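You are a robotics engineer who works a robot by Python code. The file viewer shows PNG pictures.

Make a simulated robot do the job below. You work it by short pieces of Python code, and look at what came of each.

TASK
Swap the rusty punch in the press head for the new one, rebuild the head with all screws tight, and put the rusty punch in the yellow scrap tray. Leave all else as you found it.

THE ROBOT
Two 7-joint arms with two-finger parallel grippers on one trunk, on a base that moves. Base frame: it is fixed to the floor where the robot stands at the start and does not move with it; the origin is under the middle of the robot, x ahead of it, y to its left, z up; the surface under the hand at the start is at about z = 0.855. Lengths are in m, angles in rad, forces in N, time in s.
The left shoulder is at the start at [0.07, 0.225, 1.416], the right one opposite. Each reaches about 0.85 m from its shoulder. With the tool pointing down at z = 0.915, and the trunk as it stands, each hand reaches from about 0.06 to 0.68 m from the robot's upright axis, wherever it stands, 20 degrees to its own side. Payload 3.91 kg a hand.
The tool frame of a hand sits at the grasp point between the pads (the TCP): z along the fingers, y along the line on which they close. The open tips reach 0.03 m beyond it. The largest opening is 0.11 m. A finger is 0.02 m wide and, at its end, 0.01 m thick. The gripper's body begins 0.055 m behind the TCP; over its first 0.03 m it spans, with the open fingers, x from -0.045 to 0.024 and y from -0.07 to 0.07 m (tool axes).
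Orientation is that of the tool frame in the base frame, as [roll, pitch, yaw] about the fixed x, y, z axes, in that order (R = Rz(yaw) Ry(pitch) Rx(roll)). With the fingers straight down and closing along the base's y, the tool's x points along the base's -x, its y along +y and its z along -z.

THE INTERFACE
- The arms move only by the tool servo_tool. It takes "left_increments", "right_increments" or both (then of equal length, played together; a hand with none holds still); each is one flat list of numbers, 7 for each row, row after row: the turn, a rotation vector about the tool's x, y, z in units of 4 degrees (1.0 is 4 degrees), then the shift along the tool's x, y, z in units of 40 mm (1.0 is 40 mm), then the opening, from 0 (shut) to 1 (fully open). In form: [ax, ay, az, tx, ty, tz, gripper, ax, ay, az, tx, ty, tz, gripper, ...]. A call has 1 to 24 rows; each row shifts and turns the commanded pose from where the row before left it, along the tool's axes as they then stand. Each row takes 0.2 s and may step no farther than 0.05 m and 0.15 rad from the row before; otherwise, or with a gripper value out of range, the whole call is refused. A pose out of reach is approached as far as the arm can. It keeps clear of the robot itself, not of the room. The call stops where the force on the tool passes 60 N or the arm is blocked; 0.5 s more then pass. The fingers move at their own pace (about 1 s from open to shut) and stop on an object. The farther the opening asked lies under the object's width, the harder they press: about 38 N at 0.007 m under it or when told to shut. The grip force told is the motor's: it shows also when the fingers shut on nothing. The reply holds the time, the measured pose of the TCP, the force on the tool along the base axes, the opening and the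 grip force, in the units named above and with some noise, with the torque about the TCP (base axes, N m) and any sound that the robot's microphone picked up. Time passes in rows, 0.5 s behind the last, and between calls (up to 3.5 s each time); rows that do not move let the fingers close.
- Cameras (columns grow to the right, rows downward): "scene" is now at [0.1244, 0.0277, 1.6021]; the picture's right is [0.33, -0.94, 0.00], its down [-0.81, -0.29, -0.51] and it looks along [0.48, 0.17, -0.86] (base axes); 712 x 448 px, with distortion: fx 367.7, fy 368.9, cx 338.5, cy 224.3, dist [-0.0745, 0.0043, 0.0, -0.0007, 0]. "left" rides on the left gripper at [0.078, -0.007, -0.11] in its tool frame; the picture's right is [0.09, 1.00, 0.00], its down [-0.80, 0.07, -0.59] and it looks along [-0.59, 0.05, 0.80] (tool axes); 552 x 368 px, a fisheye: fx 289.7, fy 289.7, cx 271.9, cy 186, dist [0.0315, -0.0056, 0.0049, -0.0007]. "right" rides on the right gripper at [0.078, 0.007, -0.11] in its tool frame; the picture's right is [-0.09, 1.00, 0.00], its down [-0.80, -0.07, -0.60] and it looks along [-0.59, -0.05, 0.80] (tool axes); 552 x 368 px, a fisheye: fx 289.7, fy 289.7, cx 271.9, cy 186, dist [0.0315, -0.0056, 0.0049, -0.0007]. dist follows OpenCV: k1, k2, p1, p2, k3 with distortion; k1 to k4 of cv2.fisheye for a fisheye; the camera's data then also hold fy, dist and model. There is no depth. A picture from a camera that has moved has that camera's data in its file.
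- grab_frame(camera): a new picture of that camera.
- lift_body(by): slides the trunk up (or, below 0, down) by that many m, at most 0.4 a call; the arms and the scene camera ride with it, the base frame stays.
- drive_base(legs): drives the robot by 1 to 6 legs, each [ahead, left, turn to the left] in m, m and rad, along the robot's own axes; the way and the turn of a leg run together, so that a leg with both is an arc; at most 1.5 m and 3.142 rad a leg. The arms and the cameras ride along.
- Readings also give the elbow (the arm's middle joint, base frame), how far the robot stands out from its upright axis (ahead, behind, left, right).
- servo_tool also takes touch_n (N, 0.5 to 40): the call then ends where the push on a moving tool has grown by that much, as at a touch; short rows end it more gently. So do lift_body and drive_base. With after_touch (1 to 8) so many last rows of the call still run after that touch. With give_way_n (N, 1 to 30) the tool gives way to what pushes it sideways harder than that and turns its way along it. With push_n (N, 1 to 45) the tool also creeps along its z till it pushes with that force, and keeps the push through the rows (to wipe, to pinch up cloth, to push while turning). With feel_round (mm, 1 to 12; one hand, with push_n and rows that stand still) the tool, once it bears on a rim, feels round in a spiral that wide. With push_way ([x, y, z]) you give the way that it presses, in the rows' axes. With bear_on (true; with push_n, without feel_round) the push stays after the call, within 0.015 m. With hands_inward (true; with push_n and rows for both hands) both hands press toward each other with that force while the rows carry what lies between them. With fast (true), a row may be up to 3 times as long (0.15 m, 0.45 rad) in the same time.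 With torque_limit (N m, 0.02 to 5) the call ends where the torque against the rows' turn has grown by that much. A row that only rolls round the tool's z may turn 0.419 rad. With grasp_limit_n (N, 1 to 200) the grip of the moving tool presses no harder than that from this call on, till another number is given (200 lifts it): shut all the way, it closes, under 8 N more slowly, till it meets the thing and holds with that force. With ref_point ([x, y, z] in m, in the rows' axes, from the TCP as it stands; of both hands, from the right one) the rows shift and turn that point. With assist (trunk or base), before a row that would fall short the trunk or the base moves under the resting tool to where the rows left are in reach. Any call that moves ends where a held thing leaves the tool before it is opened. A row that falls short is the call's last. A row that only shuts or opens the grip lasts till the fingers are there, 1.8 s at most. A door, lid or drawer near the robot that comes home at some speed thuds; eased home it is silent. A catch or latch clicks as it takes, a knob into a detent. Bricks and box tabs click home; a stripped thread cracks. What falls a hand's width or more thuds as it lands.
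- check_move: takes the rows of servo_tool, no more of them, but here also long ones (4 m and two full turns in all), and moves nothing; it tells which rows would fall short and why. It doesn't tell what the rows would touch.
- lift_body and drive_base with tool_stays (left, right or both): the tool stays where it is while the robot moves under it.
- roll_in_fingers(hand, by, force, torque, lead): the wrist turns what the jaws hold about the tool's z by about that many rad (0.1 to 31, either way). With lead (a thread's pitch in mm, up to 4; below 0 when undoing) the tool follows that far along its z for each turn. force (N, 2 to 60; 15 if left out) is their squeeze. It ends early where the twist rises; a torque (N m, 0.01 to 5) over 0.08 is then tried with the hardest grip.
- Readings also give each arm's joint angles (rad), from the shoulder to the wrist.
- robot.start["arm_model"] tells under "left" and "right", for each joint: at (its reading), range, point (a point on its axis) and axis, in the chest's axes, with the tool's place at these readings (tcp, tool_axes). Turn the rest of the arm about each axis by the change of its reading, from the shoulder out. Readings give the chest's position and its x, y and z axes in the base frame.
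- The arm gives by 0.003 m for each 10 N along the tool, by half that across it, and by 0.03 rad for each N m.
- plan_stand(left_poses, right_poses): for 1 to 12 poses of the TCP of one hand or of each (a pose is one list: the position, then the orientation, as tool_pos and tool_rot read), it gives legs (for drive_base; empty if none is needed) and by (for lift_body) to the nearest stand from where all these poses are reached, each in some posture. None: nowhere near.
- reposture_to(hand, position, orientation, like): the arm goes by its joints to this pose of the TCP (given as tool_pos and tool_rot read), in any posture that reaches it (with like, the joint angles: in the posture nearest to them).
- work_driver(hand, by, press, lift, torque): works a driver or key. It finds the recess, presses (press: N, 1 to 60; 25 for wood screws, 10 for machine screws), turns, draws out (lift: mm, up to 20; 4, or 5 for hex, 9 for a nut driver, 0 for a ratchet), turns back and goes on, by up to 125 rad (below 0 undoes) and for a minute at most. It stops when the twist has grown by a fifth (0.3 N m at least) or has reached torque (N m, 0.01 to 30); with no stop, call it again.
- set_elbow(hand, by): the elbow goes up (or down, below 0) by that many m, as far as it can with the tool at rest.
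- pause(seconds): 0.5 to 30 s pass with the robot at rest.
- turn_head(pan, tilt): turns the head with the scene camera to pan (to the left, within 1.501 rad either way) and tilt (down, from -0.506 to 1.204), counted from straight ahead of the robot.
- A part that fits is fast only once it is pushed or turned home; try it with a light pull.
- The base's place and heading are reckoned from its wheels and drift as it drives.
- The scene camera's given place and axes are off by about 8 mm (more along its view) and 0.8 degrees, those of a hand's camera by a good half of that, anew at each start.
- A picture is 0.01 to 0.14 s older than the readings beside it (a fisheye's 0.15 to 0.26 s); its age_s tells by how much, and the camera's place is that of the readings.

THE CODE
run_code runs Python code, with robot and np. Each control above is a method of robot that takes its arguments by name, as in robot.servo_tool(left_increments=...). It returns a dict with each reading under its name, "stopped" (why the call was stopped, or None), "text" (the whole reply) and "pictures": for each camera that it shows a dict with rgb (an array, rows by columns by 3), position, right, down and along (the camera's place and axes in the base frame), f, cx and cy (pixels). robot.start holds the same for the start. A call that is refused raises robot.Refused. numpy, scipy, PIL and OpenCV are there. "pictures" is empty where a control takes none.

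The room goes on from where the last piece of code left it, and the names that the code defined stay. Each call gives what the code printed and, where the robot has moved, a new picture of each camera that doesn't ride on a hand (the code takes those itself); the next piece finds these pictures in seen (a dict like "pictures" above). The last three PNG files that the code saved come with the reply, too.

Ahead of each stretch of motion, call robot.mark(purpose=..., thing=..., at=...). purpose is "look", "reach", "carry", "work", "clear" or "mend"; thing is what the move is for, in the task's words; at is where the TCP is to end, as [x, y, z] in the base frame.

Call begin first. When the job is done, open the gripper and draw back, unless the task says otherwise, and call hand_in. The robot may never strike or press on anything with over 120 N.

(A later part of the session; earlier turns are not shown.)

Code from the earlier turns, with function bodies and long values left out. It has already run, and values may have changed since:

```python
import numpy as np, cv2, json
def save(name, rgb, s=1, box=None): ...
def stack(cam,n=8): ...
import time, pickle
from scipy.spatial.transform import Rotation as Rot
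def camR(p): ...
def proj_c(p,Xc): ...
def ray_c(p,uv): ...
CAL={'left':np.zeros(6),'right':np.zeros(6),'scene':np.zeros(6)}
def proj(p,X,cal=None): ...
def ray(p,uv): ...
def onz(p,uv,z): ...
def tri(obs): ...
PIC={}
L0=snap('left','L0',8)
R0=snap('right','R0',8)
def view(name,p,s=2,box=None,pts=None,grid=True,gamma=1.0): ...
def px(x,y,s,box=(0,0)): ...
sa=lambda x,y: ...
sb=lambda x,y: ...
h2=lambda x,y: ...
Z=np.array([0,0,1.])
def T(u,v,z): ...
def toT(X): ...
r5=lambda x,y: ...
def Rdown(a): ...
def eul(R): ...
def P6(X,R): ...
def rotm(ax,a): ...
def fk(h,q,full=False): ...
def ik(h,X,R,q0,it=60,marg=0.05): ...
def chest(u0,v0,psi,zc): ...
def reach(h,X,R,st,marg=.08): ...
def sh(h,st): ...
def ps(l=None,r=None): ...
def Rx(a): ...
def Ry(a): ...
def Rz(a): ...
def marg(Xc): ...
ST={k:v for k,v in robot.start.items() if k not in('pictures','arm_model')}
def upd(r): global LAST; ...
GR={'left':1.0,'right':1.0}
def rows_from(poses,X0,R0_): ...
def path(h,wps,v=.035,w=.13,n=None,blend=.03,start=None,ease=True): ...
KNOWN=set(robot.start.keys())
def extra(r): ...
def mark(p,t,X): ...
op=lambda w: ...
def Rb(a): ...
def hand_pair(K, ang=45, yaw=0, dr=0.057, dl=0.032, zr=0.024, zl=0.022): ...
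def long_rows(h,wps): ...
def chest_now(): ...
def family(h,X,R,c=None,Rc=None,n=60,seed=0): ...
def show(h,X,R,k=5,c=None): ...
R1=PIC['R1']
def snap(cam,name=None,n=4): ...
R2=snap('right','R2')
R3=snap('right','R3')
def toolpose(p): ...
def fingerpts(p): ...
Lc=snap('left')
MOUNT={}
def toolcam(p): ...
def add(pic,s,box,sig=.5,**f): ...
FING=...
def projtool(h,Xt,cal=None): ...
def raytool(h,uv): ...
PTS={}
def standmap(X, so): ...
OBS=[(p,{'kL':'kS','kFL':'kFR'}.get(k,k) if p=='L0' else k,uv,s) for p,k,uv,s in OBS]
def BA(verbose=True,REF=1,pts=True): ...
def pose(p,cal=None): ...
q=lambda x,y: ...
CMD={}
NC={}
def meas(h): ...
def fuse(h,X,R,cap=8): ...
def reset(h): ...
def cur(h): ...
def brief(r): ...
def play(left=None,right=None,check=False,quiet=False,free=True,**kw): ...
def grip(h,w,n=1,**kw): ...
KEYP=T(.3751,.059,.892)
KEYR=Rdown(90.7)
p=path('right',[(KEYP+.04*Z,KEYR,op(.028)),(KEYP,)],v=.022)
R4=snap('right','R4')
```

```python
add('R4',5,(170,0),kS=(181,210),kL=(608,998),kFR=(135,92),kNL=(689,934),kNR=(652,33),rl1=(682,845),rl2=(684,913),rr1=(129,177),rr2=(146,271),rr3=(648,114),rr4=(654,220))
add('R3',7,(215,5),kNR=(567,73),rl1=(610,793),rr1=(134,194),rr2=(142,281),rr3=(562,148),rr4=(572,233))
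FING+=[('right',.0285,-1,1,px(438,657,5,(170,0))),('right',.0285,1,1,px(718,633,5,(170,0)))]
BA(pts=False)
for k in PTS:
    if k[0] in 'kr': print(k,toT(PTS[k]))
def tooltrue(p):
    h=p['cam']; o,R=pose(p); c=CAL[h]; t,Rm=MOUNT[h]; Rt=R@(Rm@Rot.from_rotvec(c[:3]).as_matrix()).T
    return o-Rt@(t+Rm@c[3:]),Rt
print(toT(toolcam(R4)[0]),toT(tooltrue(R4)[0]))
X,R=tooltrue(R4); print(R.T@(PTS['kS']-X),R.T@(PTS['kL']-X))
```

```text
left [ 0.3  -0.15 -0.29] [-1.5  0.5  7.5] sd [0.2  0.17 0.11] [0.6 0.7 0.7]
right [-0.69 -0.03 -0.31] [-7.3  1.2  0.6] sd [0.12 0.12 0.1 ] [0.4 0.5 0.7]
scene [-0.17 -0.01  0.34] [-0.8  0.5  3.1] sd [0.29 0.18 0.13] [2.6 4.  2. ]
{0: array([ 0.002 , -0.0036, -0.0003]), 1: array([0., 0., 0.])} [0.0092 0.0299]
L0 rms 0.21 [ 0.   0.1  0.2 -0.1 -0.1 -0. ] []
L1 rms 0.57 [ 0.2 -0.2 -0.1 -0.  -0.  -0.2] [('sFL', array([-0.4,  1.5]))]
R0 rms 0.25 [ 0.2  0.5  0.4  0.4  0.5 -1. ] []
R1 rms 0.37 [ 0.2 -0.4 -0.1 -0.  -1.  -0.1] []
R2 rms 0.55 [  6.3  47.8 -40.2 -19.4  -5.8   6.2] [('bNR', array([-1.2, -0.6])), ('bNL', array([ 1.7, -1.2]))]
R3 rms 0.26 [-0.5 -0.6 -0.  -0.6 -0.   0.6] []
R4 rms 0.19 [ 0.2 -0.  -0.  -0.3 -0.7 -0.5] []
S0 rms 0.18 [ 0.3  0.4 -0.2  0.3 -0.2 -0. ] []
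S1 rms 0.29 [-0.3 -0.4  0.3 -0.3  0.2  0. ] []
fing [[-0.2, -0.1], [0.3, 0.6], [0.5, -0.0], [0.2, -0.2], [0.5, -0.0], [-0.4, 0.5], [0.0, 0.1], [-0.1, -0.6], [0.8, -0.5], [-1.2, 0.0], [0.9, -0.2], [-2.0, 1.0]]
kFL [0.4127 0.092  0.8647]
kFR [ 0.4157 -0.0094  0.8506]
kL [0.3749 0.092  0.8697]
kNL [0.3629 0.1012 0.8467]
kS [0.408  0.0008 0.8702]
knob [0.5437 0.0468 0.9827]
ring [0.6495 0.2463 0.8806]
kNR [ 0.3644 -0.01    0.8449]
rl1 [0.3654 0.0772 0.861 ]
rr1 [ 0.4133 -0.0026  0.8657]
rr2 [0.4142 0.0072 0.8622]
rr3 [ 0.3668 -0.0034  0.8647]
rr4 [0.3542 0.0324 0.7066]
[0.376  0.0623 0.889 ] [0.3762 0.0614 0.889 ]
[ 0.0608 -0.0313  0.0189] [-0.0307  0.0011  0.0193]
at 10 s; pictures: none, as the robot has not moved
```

```python
fuse('right',*tooltrue(R4))
X,R=cur('right'); print(toT(X))
r=play(right=[(X+.002*Z,R,op(.012)),(X+.002*Z,R,0),(X+.002*Z,R,0),(X+.002*Z,R,0)],free=False)
KEYP_ACT=cur('right')
R5=snap('right','R5'); view('r.png',R5,5,(170,0,400,240),gamma=.8)
```

```text
[0.3752 0.0599 0.8906]
t=11.3 stopped=None
 l T[0.6308 0.3996 1.0702] err[-0.1 -0.2  0. ]/[-0.  -0.1 -0.1] yaw -20.1 z[-0.001 -0.002 -1.   ] F[-0.1  0.9 -0.4] M[-0.04 -0.01  0.01] op 0.1101 gf 0
 r T[0.3764 0.0608 0.892 ] err[ 1.2  1.  -0.6]/[-0.1  0.  -0.1] yaw 90.4 z[-0.001 -0.002 -1.   ] F[ 1.  -0.2  0.1] M[-0.04  0.01 -0.03] op 0.0057 gf 38 {'left_mean force': [0.51, 0.27, -0.05], 'right_mean force': [0.15, 0.1, 0.16], "right joints allow a turn about the tool's z of": [3.665, -4.363]}
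at 11 s; pictures: scene, r.png
```

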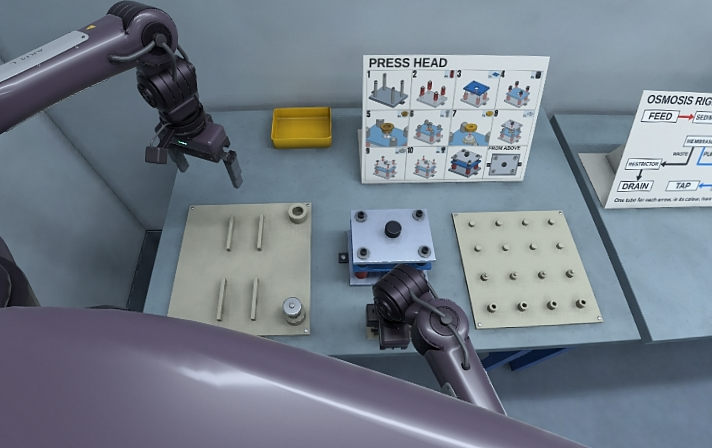

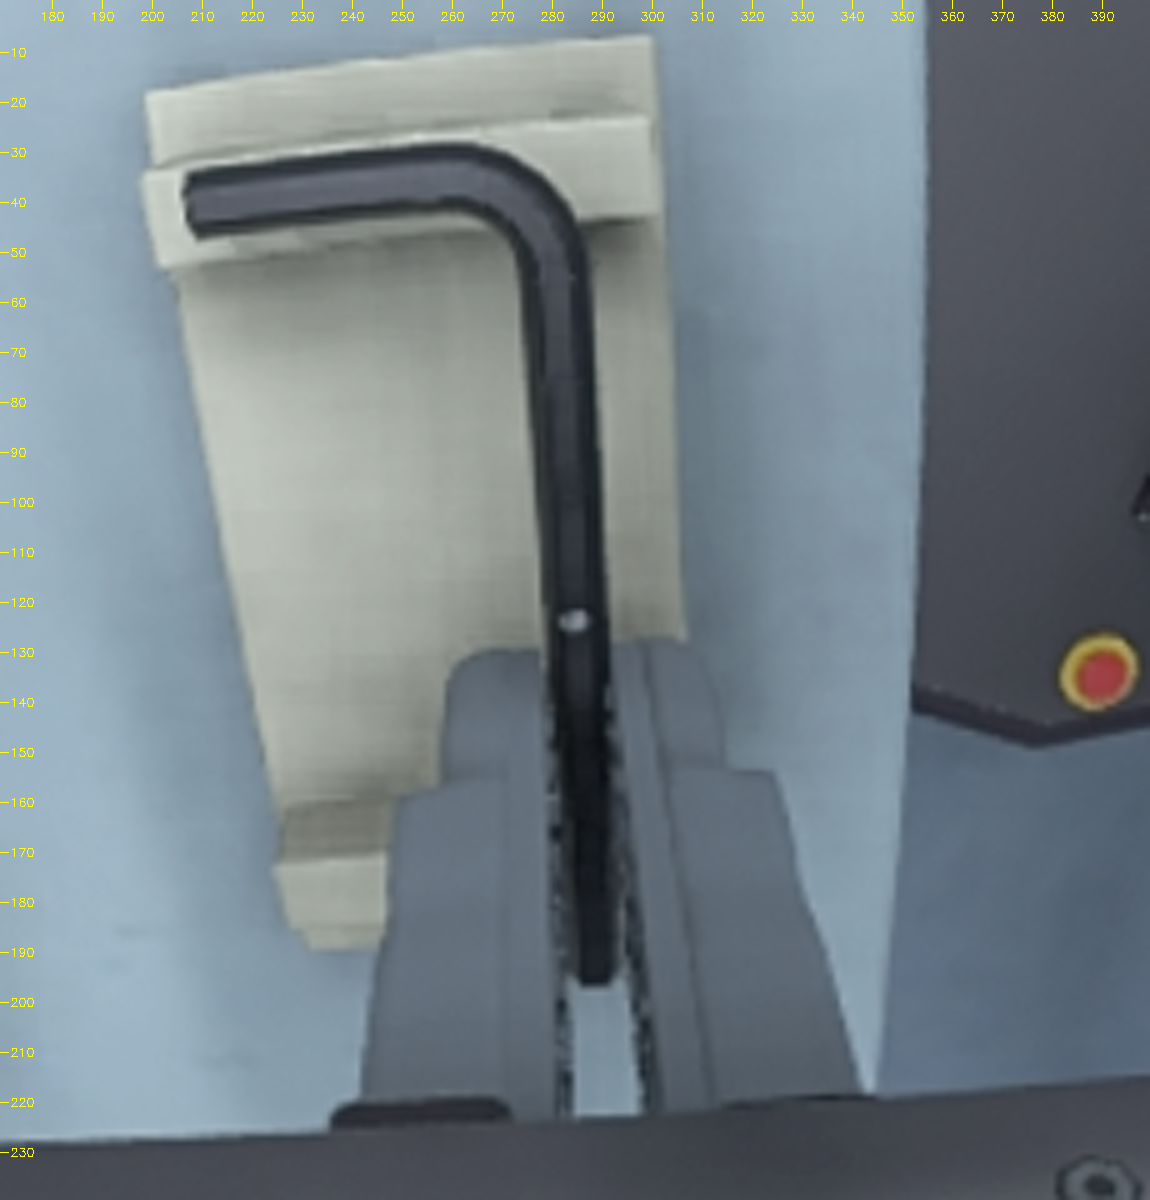

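```python
def ho_paths(K,ang=45,yaw=0,back=.05):
    (Xr,Rr),(Xl,Rl)=hand_pair(np.array(K),ang=ang,yaw=yaw,dr=.060,dl=.033,zr=.0245,zl=.022)
    X,R=cur('right')
    pr=path('right',[(X+.04*Z,R,0),(Xr,Rr,0)],v=.03,w=.125)
    pl=path('left',[(Xl-(back+.06)*Rl[:,2],Rl,op(.035)),(Xl-back*Rl[:,2],Rl,op(.024))],n=len(pr))
    pl2=path('left',[(Xl,Rl,op(.024))],start=pl[-1][:2],v=.015,ease=False)
    pl2=[(a,b,op(.024)) for a,b,c in pl2]
    return pr,pl,pl2,(Xr,Rr),(Xl,Rl)
for K,ang,yaw in [((.33,.18,1.05),45,0),((.33,.16,1.04),45,0),((.31,.15,1.02),40,0)]:
    pr,pl,pl2,_,_=ho_paths(K,ang,yaw)
    print(K,ang,len(pr)); play(right=pr,check=True); play(left=pl+pl2,right=pr,check=True)
```

```text
(0.33, 0.18, 1.05) 45 20
check 20 rows: right hand would fall short: row 13, 14, 15, 16, 17, 18, 19 (row 13: the arm would meet the robot's body; short by 0.006 m and 0.07 rad; another posture of the arm reaches the last pose; with assist the robot looks for a place from which the rows are in reach)
check 24 rows: right hand would fall short: row 13, 14, 15, 16, 17, 18, 19 (row 13: the arm would meet the robot's body; short by 0.008 m and 0.105 rad; another posture of the arm reaches the last pose; with assist the robot looks for a place from which the rows are in reach)
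(0.33, 0.16, 1.04) 45 20
check 20 rows: right hand would fall short: row 13, 14, 15, 16, 17, 18, 19 (row 13: the arm would meet the robot's body; short by 0.005 m and 0.052 rad; another posture of the arm reaches the last pose; with assist the robot looks for a place from which the rows are in reach)
check 24 rows: right hand would fall short: row 13, 14, 15, 16, 17, 18 (row 13: the arm would meet the robot's body; short by 0.008 m and 0.122 rad; another posture of the arm reaches the last pose; with assist the robot looks for a place from which the rows are in reach)
(0.31, 0.15, 1.02) 40 20
check 20 rows: right hand would fall short: row 16, 17, 18, 19 (row 16: the arm would meet the robot's body; short by 0.007 m and 0.105 rad; another posture of the arm reaches the last pose; with assist the robot looks for a place from which the rows are in reach)
check 24 rows: right hand would fall short: row 16, 17 (row 16: the arm would meet the robot's body; short by 0.007 m and 0.122 rad; another posture of the arm reaches the last pose; with assist the robot looks for a place from which the rows are in reach)
at 11 s; pictures: scene
```

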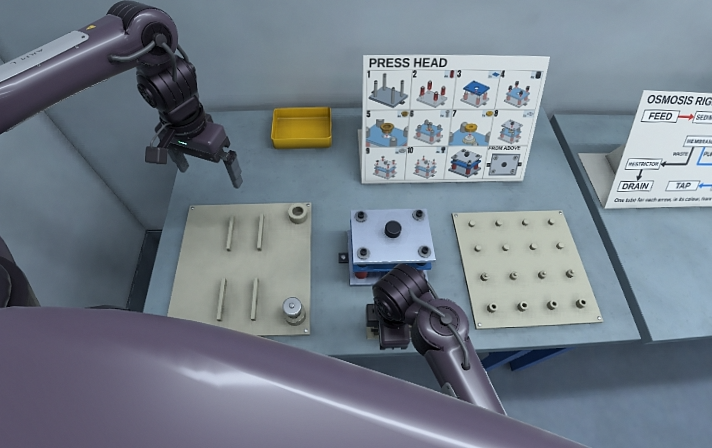

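```python
import io,contextlib
def chk(**k):
    with contextlib.redirect_stdout(io.StringIO()) as f: ok=play(check=True,**k)
    return ok,f.getvalue().strip()[:230]
Rx_=lambda a:Rot.from_euler('x',np.radians(a)).as_matrix()
X,R=cur('right'); print(X,ST['right_joint angles'],ST['right_elbow'])
for K,ang in [((.30,.17,1.0),45),((.32,.17,1.04),45)]:
  (Xr,Rr),(Xl,Rl)=hand_pair(np.array(K),ang=ang,dr=.060,dl=.033,zr=.0245,zl=.022)
  for mid,tl,yw in [((.335,.15,.95),35,75),((.335,.12,.95),35,60),((.335,.17,.94),40,90),((.34,.10,.97),25,50)]:
    pr=path('right',[(X+.025*Z,R,0),(np.array(mid),Rx_(tl)@Rb(yw),0),(Xr,Rr,0)],v=.03,w=.125)
    print(K,mid,tl,yw,chk(right=pr))
```

```text
[0.3321 0.1846 0.8926] [-0.072, 0.075, -0.651, 1.644, -0.384, -1.538, -0.89] [0.0678, -0.0524, 1.1157]
(0.3, 0.17, 1.0) (0.335, 0.15, 0.95) 35 75 (False, "check 21 rows: right hand would fall short: row 6, 7, 8, 9 (row 6: the arm would meet the robot's body; short by 0.007 m and 0.122 rad; another posture of the arm reaches the last pose; with assist the robot looks for a place from")
(0.3, 0.17, 1.0) (0.335, 0.12, 0.95) 35 60 (False, "check 20 rows: right hand would fall short: row 6, 7, 8, 9, 10, 11 (row 6: the arm would meet the robot's body; short by 0.004 m and 0.07 rad; another posture of the arm reaches the last pose; with assist the robot looks for a pla")
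(0.3, 0.17, 1.0) (0.335, 0.17, 0.94) 40 90 (False, "check 22 rows: right hand would fall short: row 6, 7, 8, 9, 10, 11, 12, 13, 14, 15, 16, 17, 18, 19, 20, 21 (row 6: the arm would meet the robot's body; short by 0.004 m and 0.122 rad; another posture of the arm reaches the last po")
(0.3, 0.17, 1.0) (0.34, 0.1, 0.97) 25 50 (False, "check 20 rows: right hand would fall short: row 17, 18, 19 (row 17: the arm would meet the robot's body; short by 0.01 m and 0.122 rad; another posture of the arm reaches the last pose; with assist the robot looks for a place from")
(0.32, 0.17, 1.04) (0.335, 0.15, 0.95) 35 75 (False, "check 21 rows: right hand would fall short: row 6, 7, 8, 9, 19, 20, 21 (row 6: the arm would meet the robot's body; short by 0.007 m and 0.122 rad; another posture of the arm reaches the last pose; with assist the robot looks for ")
(0.32, 0.17, 1.04) (0.335, 0.12, 0.95) 35 60 (False, "check 20 rows: right hand would fall short: row 6, 7, 8, 9, 10, 11, 19, 20 (row 6: the arm would meet the robot's body; short by 0.004 m and 0.07 rad; another posture of the arm reaches the last pose; with assist the robot looks f")
(0.32, 0.17, 1.04) (0.335, 0.17, 0.94) 40 90 (False, "check 22 rows: right hand would fall short: row 6, 7, 8, 9, 10, 11, 12, 13, 14, 15, 16, 17, 18, 19, 20, 21 (row 6: the arm would meet the robot's body; short by 0.004 m and 0.122 rad; another posture of the arm reaches the last po")
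(0.32, 0.17, 1.04) (0.34, 0.1, 0.97) 25 50 (False, "check 20 rows: right hand would fall short: row 16, 17, 18, 19, 20 (row 16: the arm would meet the robot's body; short by 0.007 m and 0.052 rad; another posture of the arm reaches the last pose; with assist the robot looks for a p")
at 11 s; pictures: scene
```

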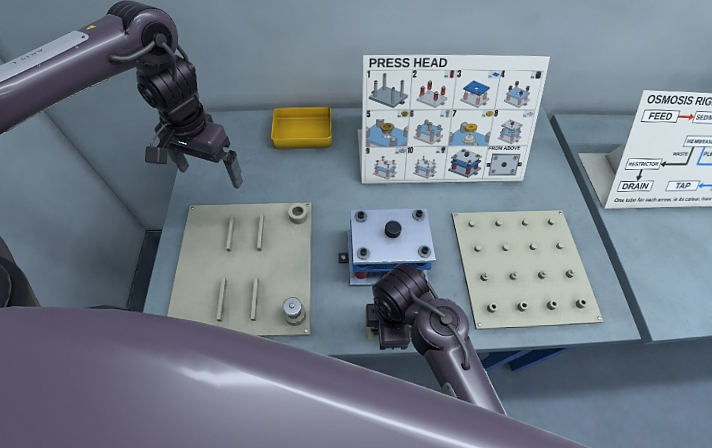

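```python
t0=time.time()
for K in [(.32,.15,1.01),(.32,.11,1.03)]:
  for ang in [15,25,35]:
    for yaw in [0,-20]:
        pr,pl,pl2,_,_=ho_paths(K,ang,yaw)
        ok,t=chk(left=pl+pl2,right=pr)
        print(K,ang,yaw,ok,t[:170])
print(time.time()-t0)
```

```text
(0.32, 0.15, 1.01) 15 0 False check 23 rows: right hand would fall short: row 12, 13, 14, 15, 16, 17 (row 12: the arm would meet the robot's body; short by 0.008 m and 0.122 rad; another posture of th
(0.32, 0.15, 1.01) 15 -20 False check 26 rows: right hand would fall short: row 7, 8, 9, 10, 11, 12, 13 (row 7: the arm would meet the robot's body; short by 0.014 m and 0.244 rad; another posture of th
(0.32, 0.15, 1.01) 25 0 False check 24 rows: right hand would fall short: row 15, 16, 17, 18, 19 (row 15: the arm would meet the robot's body; short by 0.007 m and 0.105 rad; another posture of the ar
(0.32, 0.15, 1.01) 25 -20 False check 26 rows: right hand would fall short: row 8, 9, 10, 11, 12, 13 (row 8: the arm would meet the robot's body; short by 0.01 m and 0.192 rad; another posture of the ar
(0.32, 0.15, 1.01) 35 0 False check 24 rows: right hand would fall short: row 16, 17 (row 16: the arm would meet the robot's body; short by 0.003 m and 0.052 rad; another posture of the arm reaches th
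(0.32, 0.15, 1.01) 35 -20 False check 26 rows: right hand would fall short: row 9, 10 (row 9: the arm would meet the robot's body; short by 0.005 m and 0.087 rad; another posture of the arm reaches the 
(0.32, 0.11, 1.03) 15 0 False check 23 rows: right hand would fall short: row 12, 13, 14, 15, 16, 17 (row 12: the arm would meet the robot's body; short by 0.01 m and 0.122 rad; another posture of the
(0.32, 0.11, 1.03) 15 -20 False check 26 rows: right hand would fall short: row 7, 8, 9, 10, 11, 12, 13 (row 7: the arm would meet the robot's body; short by 0.018 m and 0.244 rad; another posture of th
(0.32, 0.11, 1.03) 25 0 False check 24 rows: right hand would fall short: row 14, 15, 16, 17, 18 (row 14: the arm would meet the robot's body; short by 0.008 m and 0.105 rad; another posture of the ar
(0.32, 0.11, 1.03) 25 -20 False check 26 rows: right hand would fall short: row 8, 9, 10, 11, 12, 13 (row 8: the arm would meet the robot's body; short by 0.018 m and 0.244 rad; another posture of the a
(0.32, 0.11, 1.03) 35 0 False check 24 rows: right hand would fall short: row 17, 18, 19 (row 17: the arm would meet the robot's body; short by 0.009 m and 0.122 rad; another posture of the arm reache
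(0.32, 0.11, 1.03) 35 -20 False check 26 rows: right hand would fall short: row 9, 10, 11, 12, 13 (row 9: the arm would meet the robot's body; short by 0.011 m and 0.157 rad; another posture of the arm 
5.47415566444397
at 11 s; pictures: scene
```

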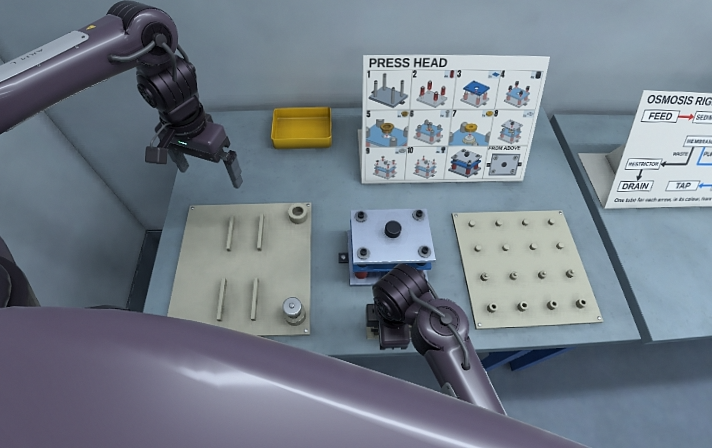

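```python
import re
def nshort(t):
    m=re.search(r'fall short: row ([\d, ]+) \(',t); return 0 if not m else len(m.group(1).split(','))
X,R=cur('right'); g=np.random.default_rng(1); found=[]; t0=time.time()
for it in range(110):
    K=(g.uniform(.29,.35),g.uniform(.11,.18),g.uniform(1.0,1.06)); ang=g.uniform(35,55); yaw=g.uniform(-10,15)
    (Xr,Rr),(Xl,Rl)=hand_pair(np.array(K),ang=ang,yaw=yaw,dr=.060,dl=.033,zr=.0245,zl=.022)
    mid=np.array([g.uniform(.32,.37),g.uniform(.06,.16),g.uniform(.96,1.02)]); tl=g.uniform(10,45); yw=g.uniform(30,110); td=g.uniform(-40,10)
    Rm=Rot.from_rotvec(np.radians(tl)*np.array([np.cos(np.radians(td)),np.sin(np.radians(td)),0])).as_matrix()@Rb(yw)
    pr=path('right',[(X+.03*Z,R,0),(mid,Rm,0),(Xr,Rr,0)],v=.03,w=.13)
    ok,t=chk(right=pr)
    if nshort(t)<=1: found.append((K,ang,yaw,mid,Rm,tl,yw,td)); print(ok,len(pr),np.round(K,3),round(ang),round(yaw),mid.round(3),round(tl),round(yw),round(td))
print(time.time()-t0)
```

```text
True 22 [0.331 0.121 1.023] 35 -8 [0.331 0.101 0.988] 41 55 -39
True 21 [0.34  0.114 1.023] 46 6 [0.333 0.1   1.017] 33 77 -37
True 23 [0.306 0.15  1.048] 40 -3 [0.361 0.135 0.968] 38 97 -31
True 24 [0.323 0.14  1.007] 54 7 [0.362 0.096 1.017] 38 108 -30
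True 22 [0.319 0.137 1.037] 40 -7 [0.344 0.124 0.983] 45 62 -25
True 25 [0.315 0.158 1.02 ] 47 8 [0.327 0.093 1.017] 44 109 -38
True 24 [0.339 0.134 1.041] 39 -1 [0.339 0.084 0.962] 37 106 -29
True 23 [0.343 0.178 1.022] 40 -7 [0.342 0.141 0.974] 40 87 -30
True 21 [0.292 0.113 1.003] 52 -2 [0.336 0.139 0.979] 36 60 -25
True 23 [0.297 0.148 1.037] 47 -8 [0.351 0.135 0.969] 31 96 -30
True 24 [0.343 0.145 1.005] 54 14 [0.344 0.065 1.01 ] 36 108 -40
True 22 [0.317 0.114 1.022] 52 -2 [0.336 0.121 0.975] 29 91 -26
True 24 [0.318 0.15  1.022] 39 -7 [0.348 0.154 0.961] 40 107 -13
False 21 [0.321 0.123 1.014] 49 -5 [0.348 0.14  0.999] 31 51 -34
True 22 [0.292 0.113 1.014] 46 1 [0.33  0.09  0.988] 38 82 -38
True 21 [0.347 0.175 1.049] 44 9 [0.332 0.15  0.977] 44 54 -27
True 22 [0.349 0.141 1.011] 36 9 [0.324 0.124 0.994] 36 106 -28
41.78244972229004
at 11 s; pictures: scene
```

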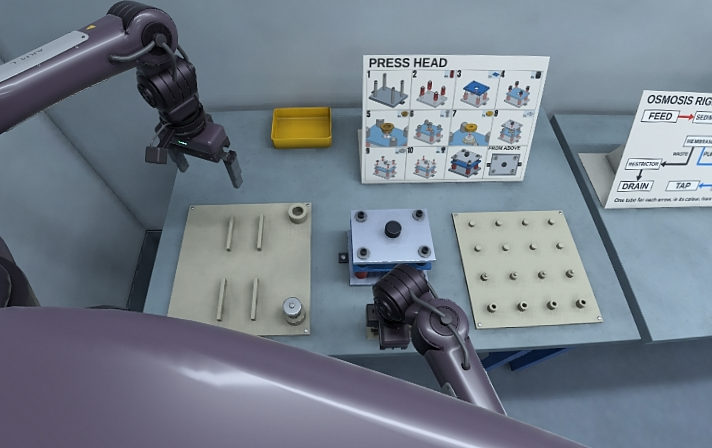

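```python
import itertools
def boxpts(x,y,z,n=3): return np.array(list(itertools.product(np.linspace(*x,n),np.linspace(*y,n+2),np.linspace(*z,n))))
def handpts(g,extra=None):
    w=g*.11/2
    P_=[boxpts((-.045,.024),(-.07,.07),(-.12,-.055)),boxpts((.055,.10),(-.03,.03),(-.135,-.09)),boxpts((-.045,.045),(-.045,.045),(-.22,-.12)),
        boxpts((-.01,.01),(w,w+.01),(.01,.03),2),boxpts((-.01,.01),(-w-.01,-w),(.01,.03),2),boxpts((-.01,.01),(w,w+.017),(-.055,.01),2),boxpts((-.01,.01),(-w-.017,-w),(-.055,.01),2)]
    if extra is not None: P_.append(extra)
    return np.vstack(P_)
OBST={'head':((.477,.611),(-.04,.131),(.85,.968)),'knob':((.529,.559),(.032,.062),(.95,.984)),'newp':((.395,.431),(.225,.262),(.85,.93)),'table':((.33,1.1),(-.5,.6),(.8,.868)),'board':((.76,.9),(-.35,.12),(.85,1.15)),'ring':((.63,.67),(.227,.266),(.85,.882))}
def clear(p,extra=None,obst=None,toW=None):
    out={}
    for k,b in (obst or OBST).items():
        b=np.array(b); best=(9,0)
        for i,(X,R,g) in enumerate(p):
            W=X+handpts(g,extra)@R.T
            if toW: W=toW(W)
            W=toT(W); d=np.linalg.norm(np.maximum(np.maximum(b[:,0]-W,W-b[:,1]),0),axis=1).min()
            if d<best[0]: best=(round(float(d),3),i)
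        out[k]=best
    return {k:v for k,v in out.items() if v[0]<.06}
KEY_R=np.array([[x,0,.0245] for x in np.linspace(-.032,.06,6)]+[[.06,-.033,.0245],[.06,-.016,.0245]])
X,R=cur('right')
K=np.array([.33,.16,1.04])
(Xr,Rr),(Xl,Rl)=hand_pair(K,ang=42,yaw=0,dr=.060,dl=.033,zr=.0245,zl=.022)
Rm=Rot.from_rotvec(np.radians(36)*np.array([np.cos(np.radians(-30)),np.sin(np.radians(-30)),0])).as_matrix()@Rb(72)
pr=path('right',[(X+.035*Z,R,0),(np.array([.34,.14,.99]),Rm,0),(Xr,Rr,0)],v=.03,w=.13)
back=.05
pl=path('left',[(Xl-(back+.07)*Rl[:,2],Rl,op(.035)),(Xl-back*Rl[:,2],Rl,op(.024))],n=len(pr))
pl2=[(a,b,op(.024)) for a,b,c in path('left',[(Xl,Rl)],start=pl[-1][:2],v=.025,ease=False)]
print(len(pr),chk(left=pl,right=pr)); print(chk(left=pl+pl2,right=pr)); print(clear(pr[3:],KEY_R),clear(pl+pl2))
print(max(np.linalg.norm(a[0]-b[0]) for a,b in zip(pl,pl[1:])))
```

```text
21 (True, 'check 21 rows: every row is in reach')
(True, 'check 23 rows: every row is in reach')
{'head': (0.053, 0), 'table': (0.043, 0)} {}
0.021850405671343397
at 11 s; pictures: scene
```

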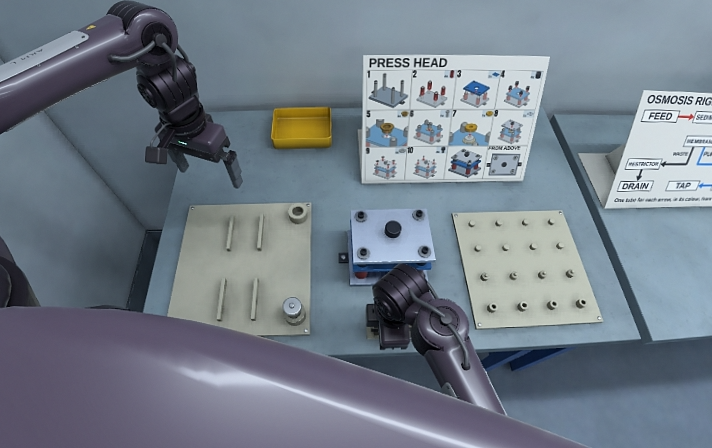

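```python
mark('carry','hex key',Xr)
HO_PR=pr; HO=((Xr,Rr),(Xl,Rl))
r=play(left=pl,right=pr); print(ST['left_joint angles'],ST['right_joint angles'])
R6=snap('right','R6'); L6=snap('left','L6'); S6=snap('scene','S6')
view('r.png',R6,2.5,gamma=.8); view('l.png',L6,2.5,gamma=.8)
```

```text
t=17.6 stopped=None
 l T[0.4139 0.0746 1.0883] err[-0.2 -1.8  0.1]/[ 0.1  0.  -0. ] yaw -20.0 z[-0.255 -0.697 -0.671] F[ 0.7 -0.4  0.2] M[-0.01 -0.02  0.01] op 0.0249 gf 0
 r T[0.4157 0.     1.0583] err[ 0.1 -1.5  0.1]/[ 0.2 -0.1  0.1] yaw -19.9 z[ 0.23   0.632 -0.74 ] F[ 0.9  0.1 -0.5] M[-0.02 -0.02 -0.01] op 0.0057 gf 38 {"left joints allow a turn about the tool's z of": [5.585, -0.524], "right joints allow a turn about the tool's z of": [0.873, -5.411]}
[0.949, 1.014, -1.401, 2.121, -0.719, 0.037, 2.456] [0.312, 0.583, -0.504, 1.908, -1.388, -0.297, 2.169]
at 18 s; pictures: scene, r.png, l.png
```

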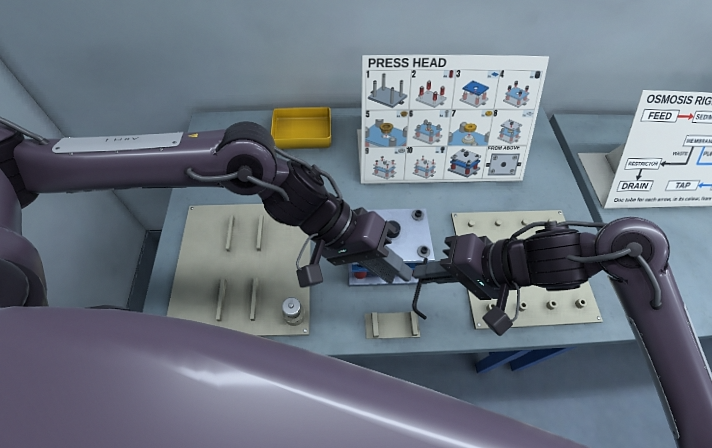

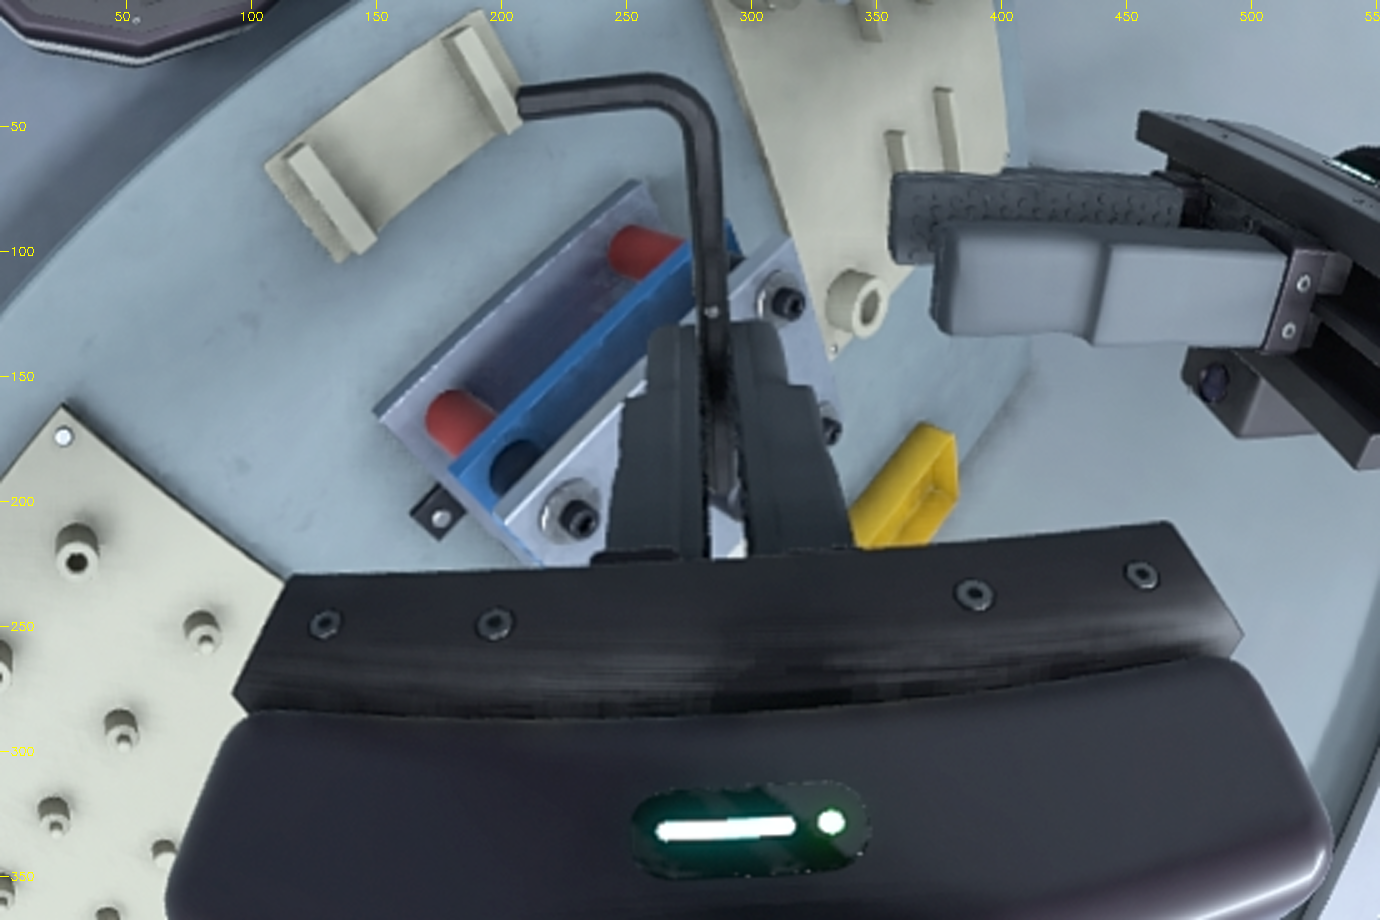

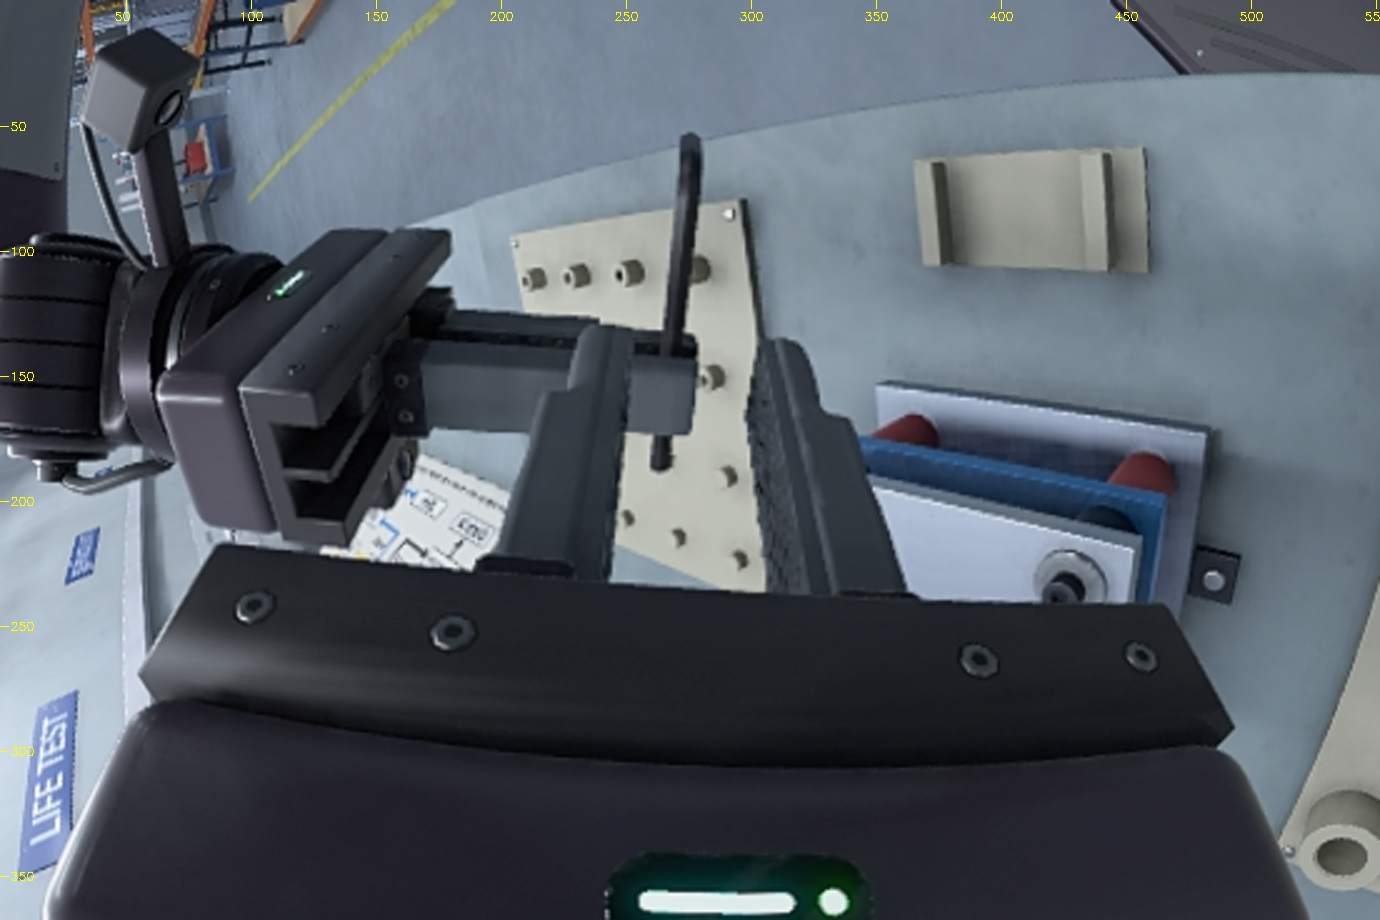

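```python
view('a.png',R6,5,(90,0,370,235),gamma=.8); view('b.png',L6,5,(195,40,330,240),gamma=.8); view('c.png',L6,5,(335,50,552,365),gamma=.8)
```

```text
at 18 s; pictures: a.png, b.png, c.png
```

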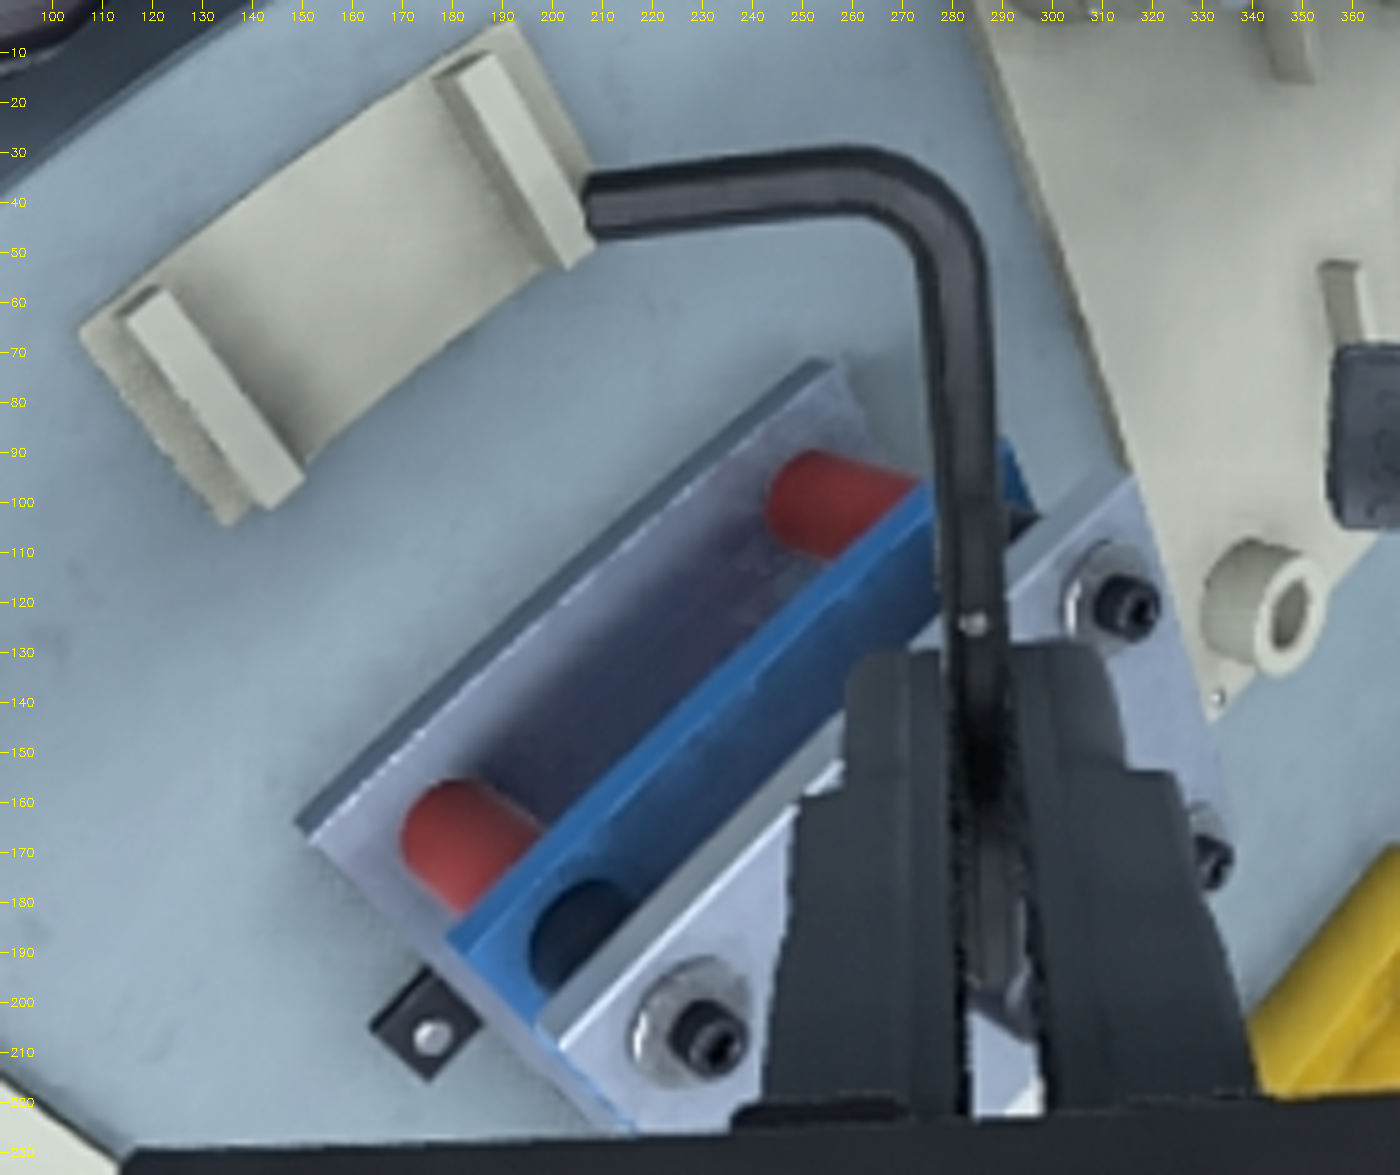

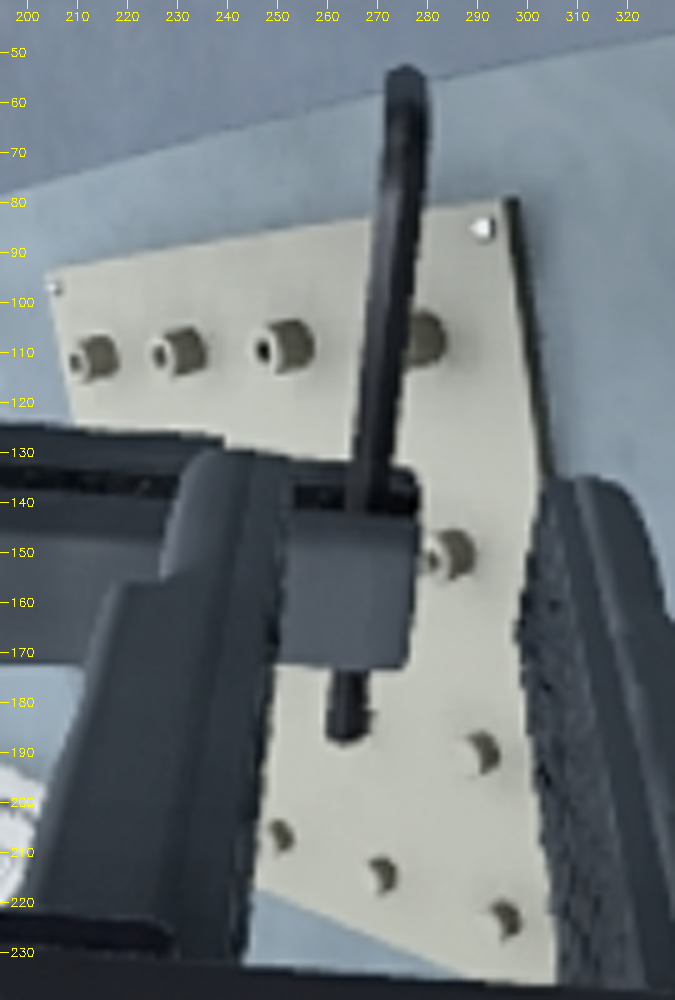

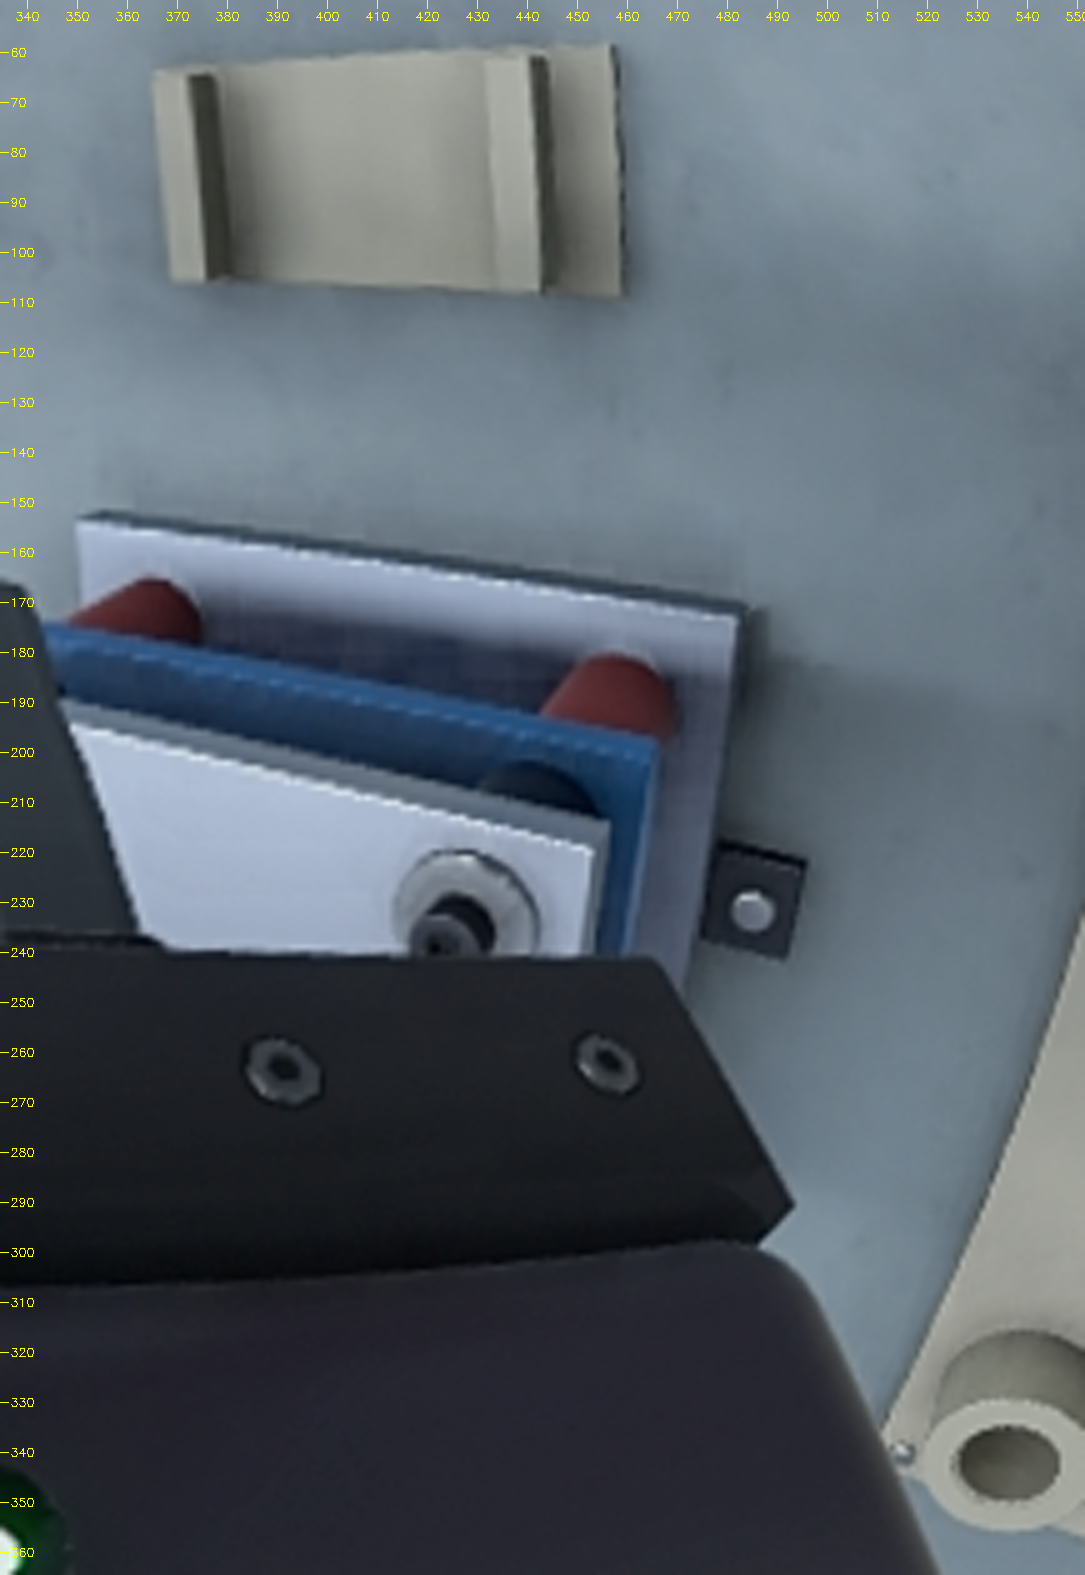

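```python
OBS=[o for o in OBS if not(o[0]=='R2') and o[1]!='rr4']
add('R6',5,(90,0),kNR=(78,333),kFR=(229,528),kNL=(513,22),rr3=(125,316),rr1=(269,511),rr2=(304,480),bNR=(309,842),bNL=(830,367),pNR=(560,1047),pNL=(1135,478),sNR=(720,1044),sNL=(1138,611),tabR=(433,1037),ring=(1290,615),mLFR=(1219,698),rl1=(456,70))
add('R6',2.5,(0,0),.6,mRNL=(64,436),s1=(76,562))
add('L6',5,(195,40),mRNL=(483,229),mRNR=(55,288),s2=(263,351),s3=(160,356),s4=(76,362))
add('L6',5,(335,50),kNL=(612,46),kFL=(622,295),rr2=(206,281),bNR=(77,521),bNL=(736,618),pNL=(592,850),sNL=(438,944),tabL=(752,910),ring=(1009,1464),mLFR=(903,1454),rl1=(486,57))
FING+=[('left',.0249,1,1,px(545,478,5,(195,40)))]
for k in('kNR','kNL','kFL','rl1','tabR'): PTS.pop(k,None)
BA()
Xr_,Rr_=tooltrue(R6); Xl_,Rl_=tooltrue(L6)
print('true vs cmd',toT(Xr_-cur('right')[0]),toT(Xl_-cur('left')[0]))
KM=np.array([[x,0,.0245] for x in(-.032,-.02,.02,.045)]+[[.0605,-.012,.0245],[.0605,-.033,.0245]])
W=Xr_+KM@Rr_.T; print((W-Xl_)@Rl_)
view('b.png',L6,8,(240,40,310,200),pts=proj(L6,W),gamma=.8); view('a.png',R6,6,(190,10,330,210),pts=proj(R6,W),gamma=.8)
```

```text
left [ 0.33 -0.03 -0.29] [-2.   1.1  6.8] sd [0.12 0.12 0.09] [0.4 0.6 0.7]
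right [-0.67 -0.08 -0.29] [-7.2  1.8 -0.5] sd [0.09 0.1  0.09] [0.3 0.5 0.7]
scene [-0.16 -0.07  0.31] [0.3 0.1 2. ] sd [0.28 0.18 0.12] [2.5 3.8 1.9]
{0: array([ 0.0017, -0.0033, -0.0011]), 1: array([0., 0., 0.])} [0.0092 0.0291]
L0 rms 0.23 [ 0.1 -0.2  0.1 -0.2  0.1 -0.5] []
L1 rms 0.64 [ 0.2 -0.3 -0.2 -0.1  0.1 -0.4] [('sFL', array([-0.6,  1.8]))]
L6 rms 0.25 [-0.3  0.7  0.3  2.9  0.7  0.7] []
R0 rms 0.26 [ 0.1  0.4  0.2  0.4  0.4 -0.8] []
R1 rms 0.47 [-0.1 -0.6 -1.  -0.4 -0.6  0. ] [('s4', array([-1.5,  0.8]))]
R3 rms 0.28 [-0.2 -0.5  0.2 -0.8 -0.3  0.8] []
R4 rms 0.21 [ 0.1 -0.3  0.2 -0.5 -0.7 -1.2] []
R6 rms 0.40 [ 0.6  0.6  0.3  0.1 -0.8 -1.4] [('bNL', array([ 1.3, -0.1]))]
S0 rms 0.17 [ 0.3  0.3 -0.1  0.3 -0.2  0.1] []
S1 rms 0.31 [-0.3 -0.4  0.1 -0.3  0.2 -0.1] []
fing [[0.1, -0.0], [0.5, 0.6], [0.2, -0.0], [0.0, -0.3], [0.7, 0.1], [-0.2, 0.6], [0.3, 0.3], [0.1, -0.5], [0.9, -0.4], [-1.3, 0.1], [0.9, -0.1], [-2.1, 1.1], [-1.6, -0.6]]
bFL [0.6096 0.1302 0.8589] [1.5 1.3 2.9]
bNL [0.4766 0.129  0.8603] [0.5 0.6 1.1]
bNR [ 0.4789 -0.0392  0.8603] [0.7 0.6 1.4]
kFL [0.4146 0.099  0.852 ] [0.6 0.7 1.4]
kFR [ 0.4159 -0.0099  0.852 ] [0.6 0.6 1.3]
kL [0.375  0.0912 0.8717] [0.6 0.9 1.5]
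kNL [0.3639 0.0981 0.8518] [0.6 0.6 1.2]
kNR [ 0.3651 -0.0108  0.8537] [0.6 0.6 2.5]
kS [0.4083 0.0003 0.8713] [0.5 0.5 1.2]
knob [0.5439 0.0462 0.9836] [0.6 0.6 0.9]
mLFL [0.6789 0.5078 0.8581] [1.1 1.6 1.3]
mLFR [0.682  0.2249 0.8581] [1.1 1.1 1.3]
mLNR [0.3799 0.2201 0.8581] [1.1 1.3 1.4]
mRFL [ 0.6467 -0.1296  0.8581] [1.4 0.9 1.3]
mRNL [ 0.385  -0.1332  0.8582] [0.7 0.8 1.3]
mRNR [ 0.3882 -0.3969  0.8581] [1.2 1.7 1.4]
newp [0.4128 0.243  0.922 ] [2.3 3.1 7.6]
pNL [0.4839 0.1247 0.9564] [0.5 0.6 1. ]
pNR [ 0.4859 -0.0342  0.9564] [0.7 0.6 1. ]
ring [0.6497 0.2462 0.8813] [0.9 0.9 1.3]
rl1 [0.3658 0.0753 0.865 ] [0.6 0.6 1.2]
rr1 [ 0.4133 -0.0034  0.8685] [0.7 0.8 2.9]
rr2 [0.4139 0.0062 0.866 ] [0.6 0.6 1.4]
rr3 [ 0.3668 -0.0035  0.8632] [0.6 0.6 2.5]
s1 [ 0.4172 -0.1649  0.8722] [0.9 0.9 1.6]
s2 [ 0.4182 -0.2301  0.8722] [1.  1.1 1.6]
s3 [ 0.4187 -0.2955  0.8721] [1.1 1.5 1.6]
s4 [ 0.4195 -0.3616  0.8721] [1.3 1.8 1.6]
sFL [0.5847 0.1066 0.9673] [0.8 0.8 1. ]
sFR [ 0.5862 -0.0131  0.9677] [0.9 0.7 1. ]
sNL [0.5013 0.1049 0.9677] [0.5 0.6 0.9]
sNR [ 0.503  -0.0143  0.9676] [0.6 0.5 0.9]
tabL [0.5424 0.1425 0.858 ] [0.8 0.7 1.6]
tabR [ 0.5464 -0.0507  0.8559] [4.2 1.3 6. ]
true vs cmd [-0.0009 -0.0008  0.0002] [ 0.0006  0.0023 -0.0016]
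[[-0.0587 -0.0036  0.0729]
 [-0.0467 -0.0036  0.0729]
 [-0.0067 -0.0035  0.0731]
 [ 0.0183 -0.0035  0.0731]
 [ 0.0338 -0.0034  0.0852]
 [ 0.0338 -0.0033  0.1062]]
at 18 s; pictures: b.png, a.png
```

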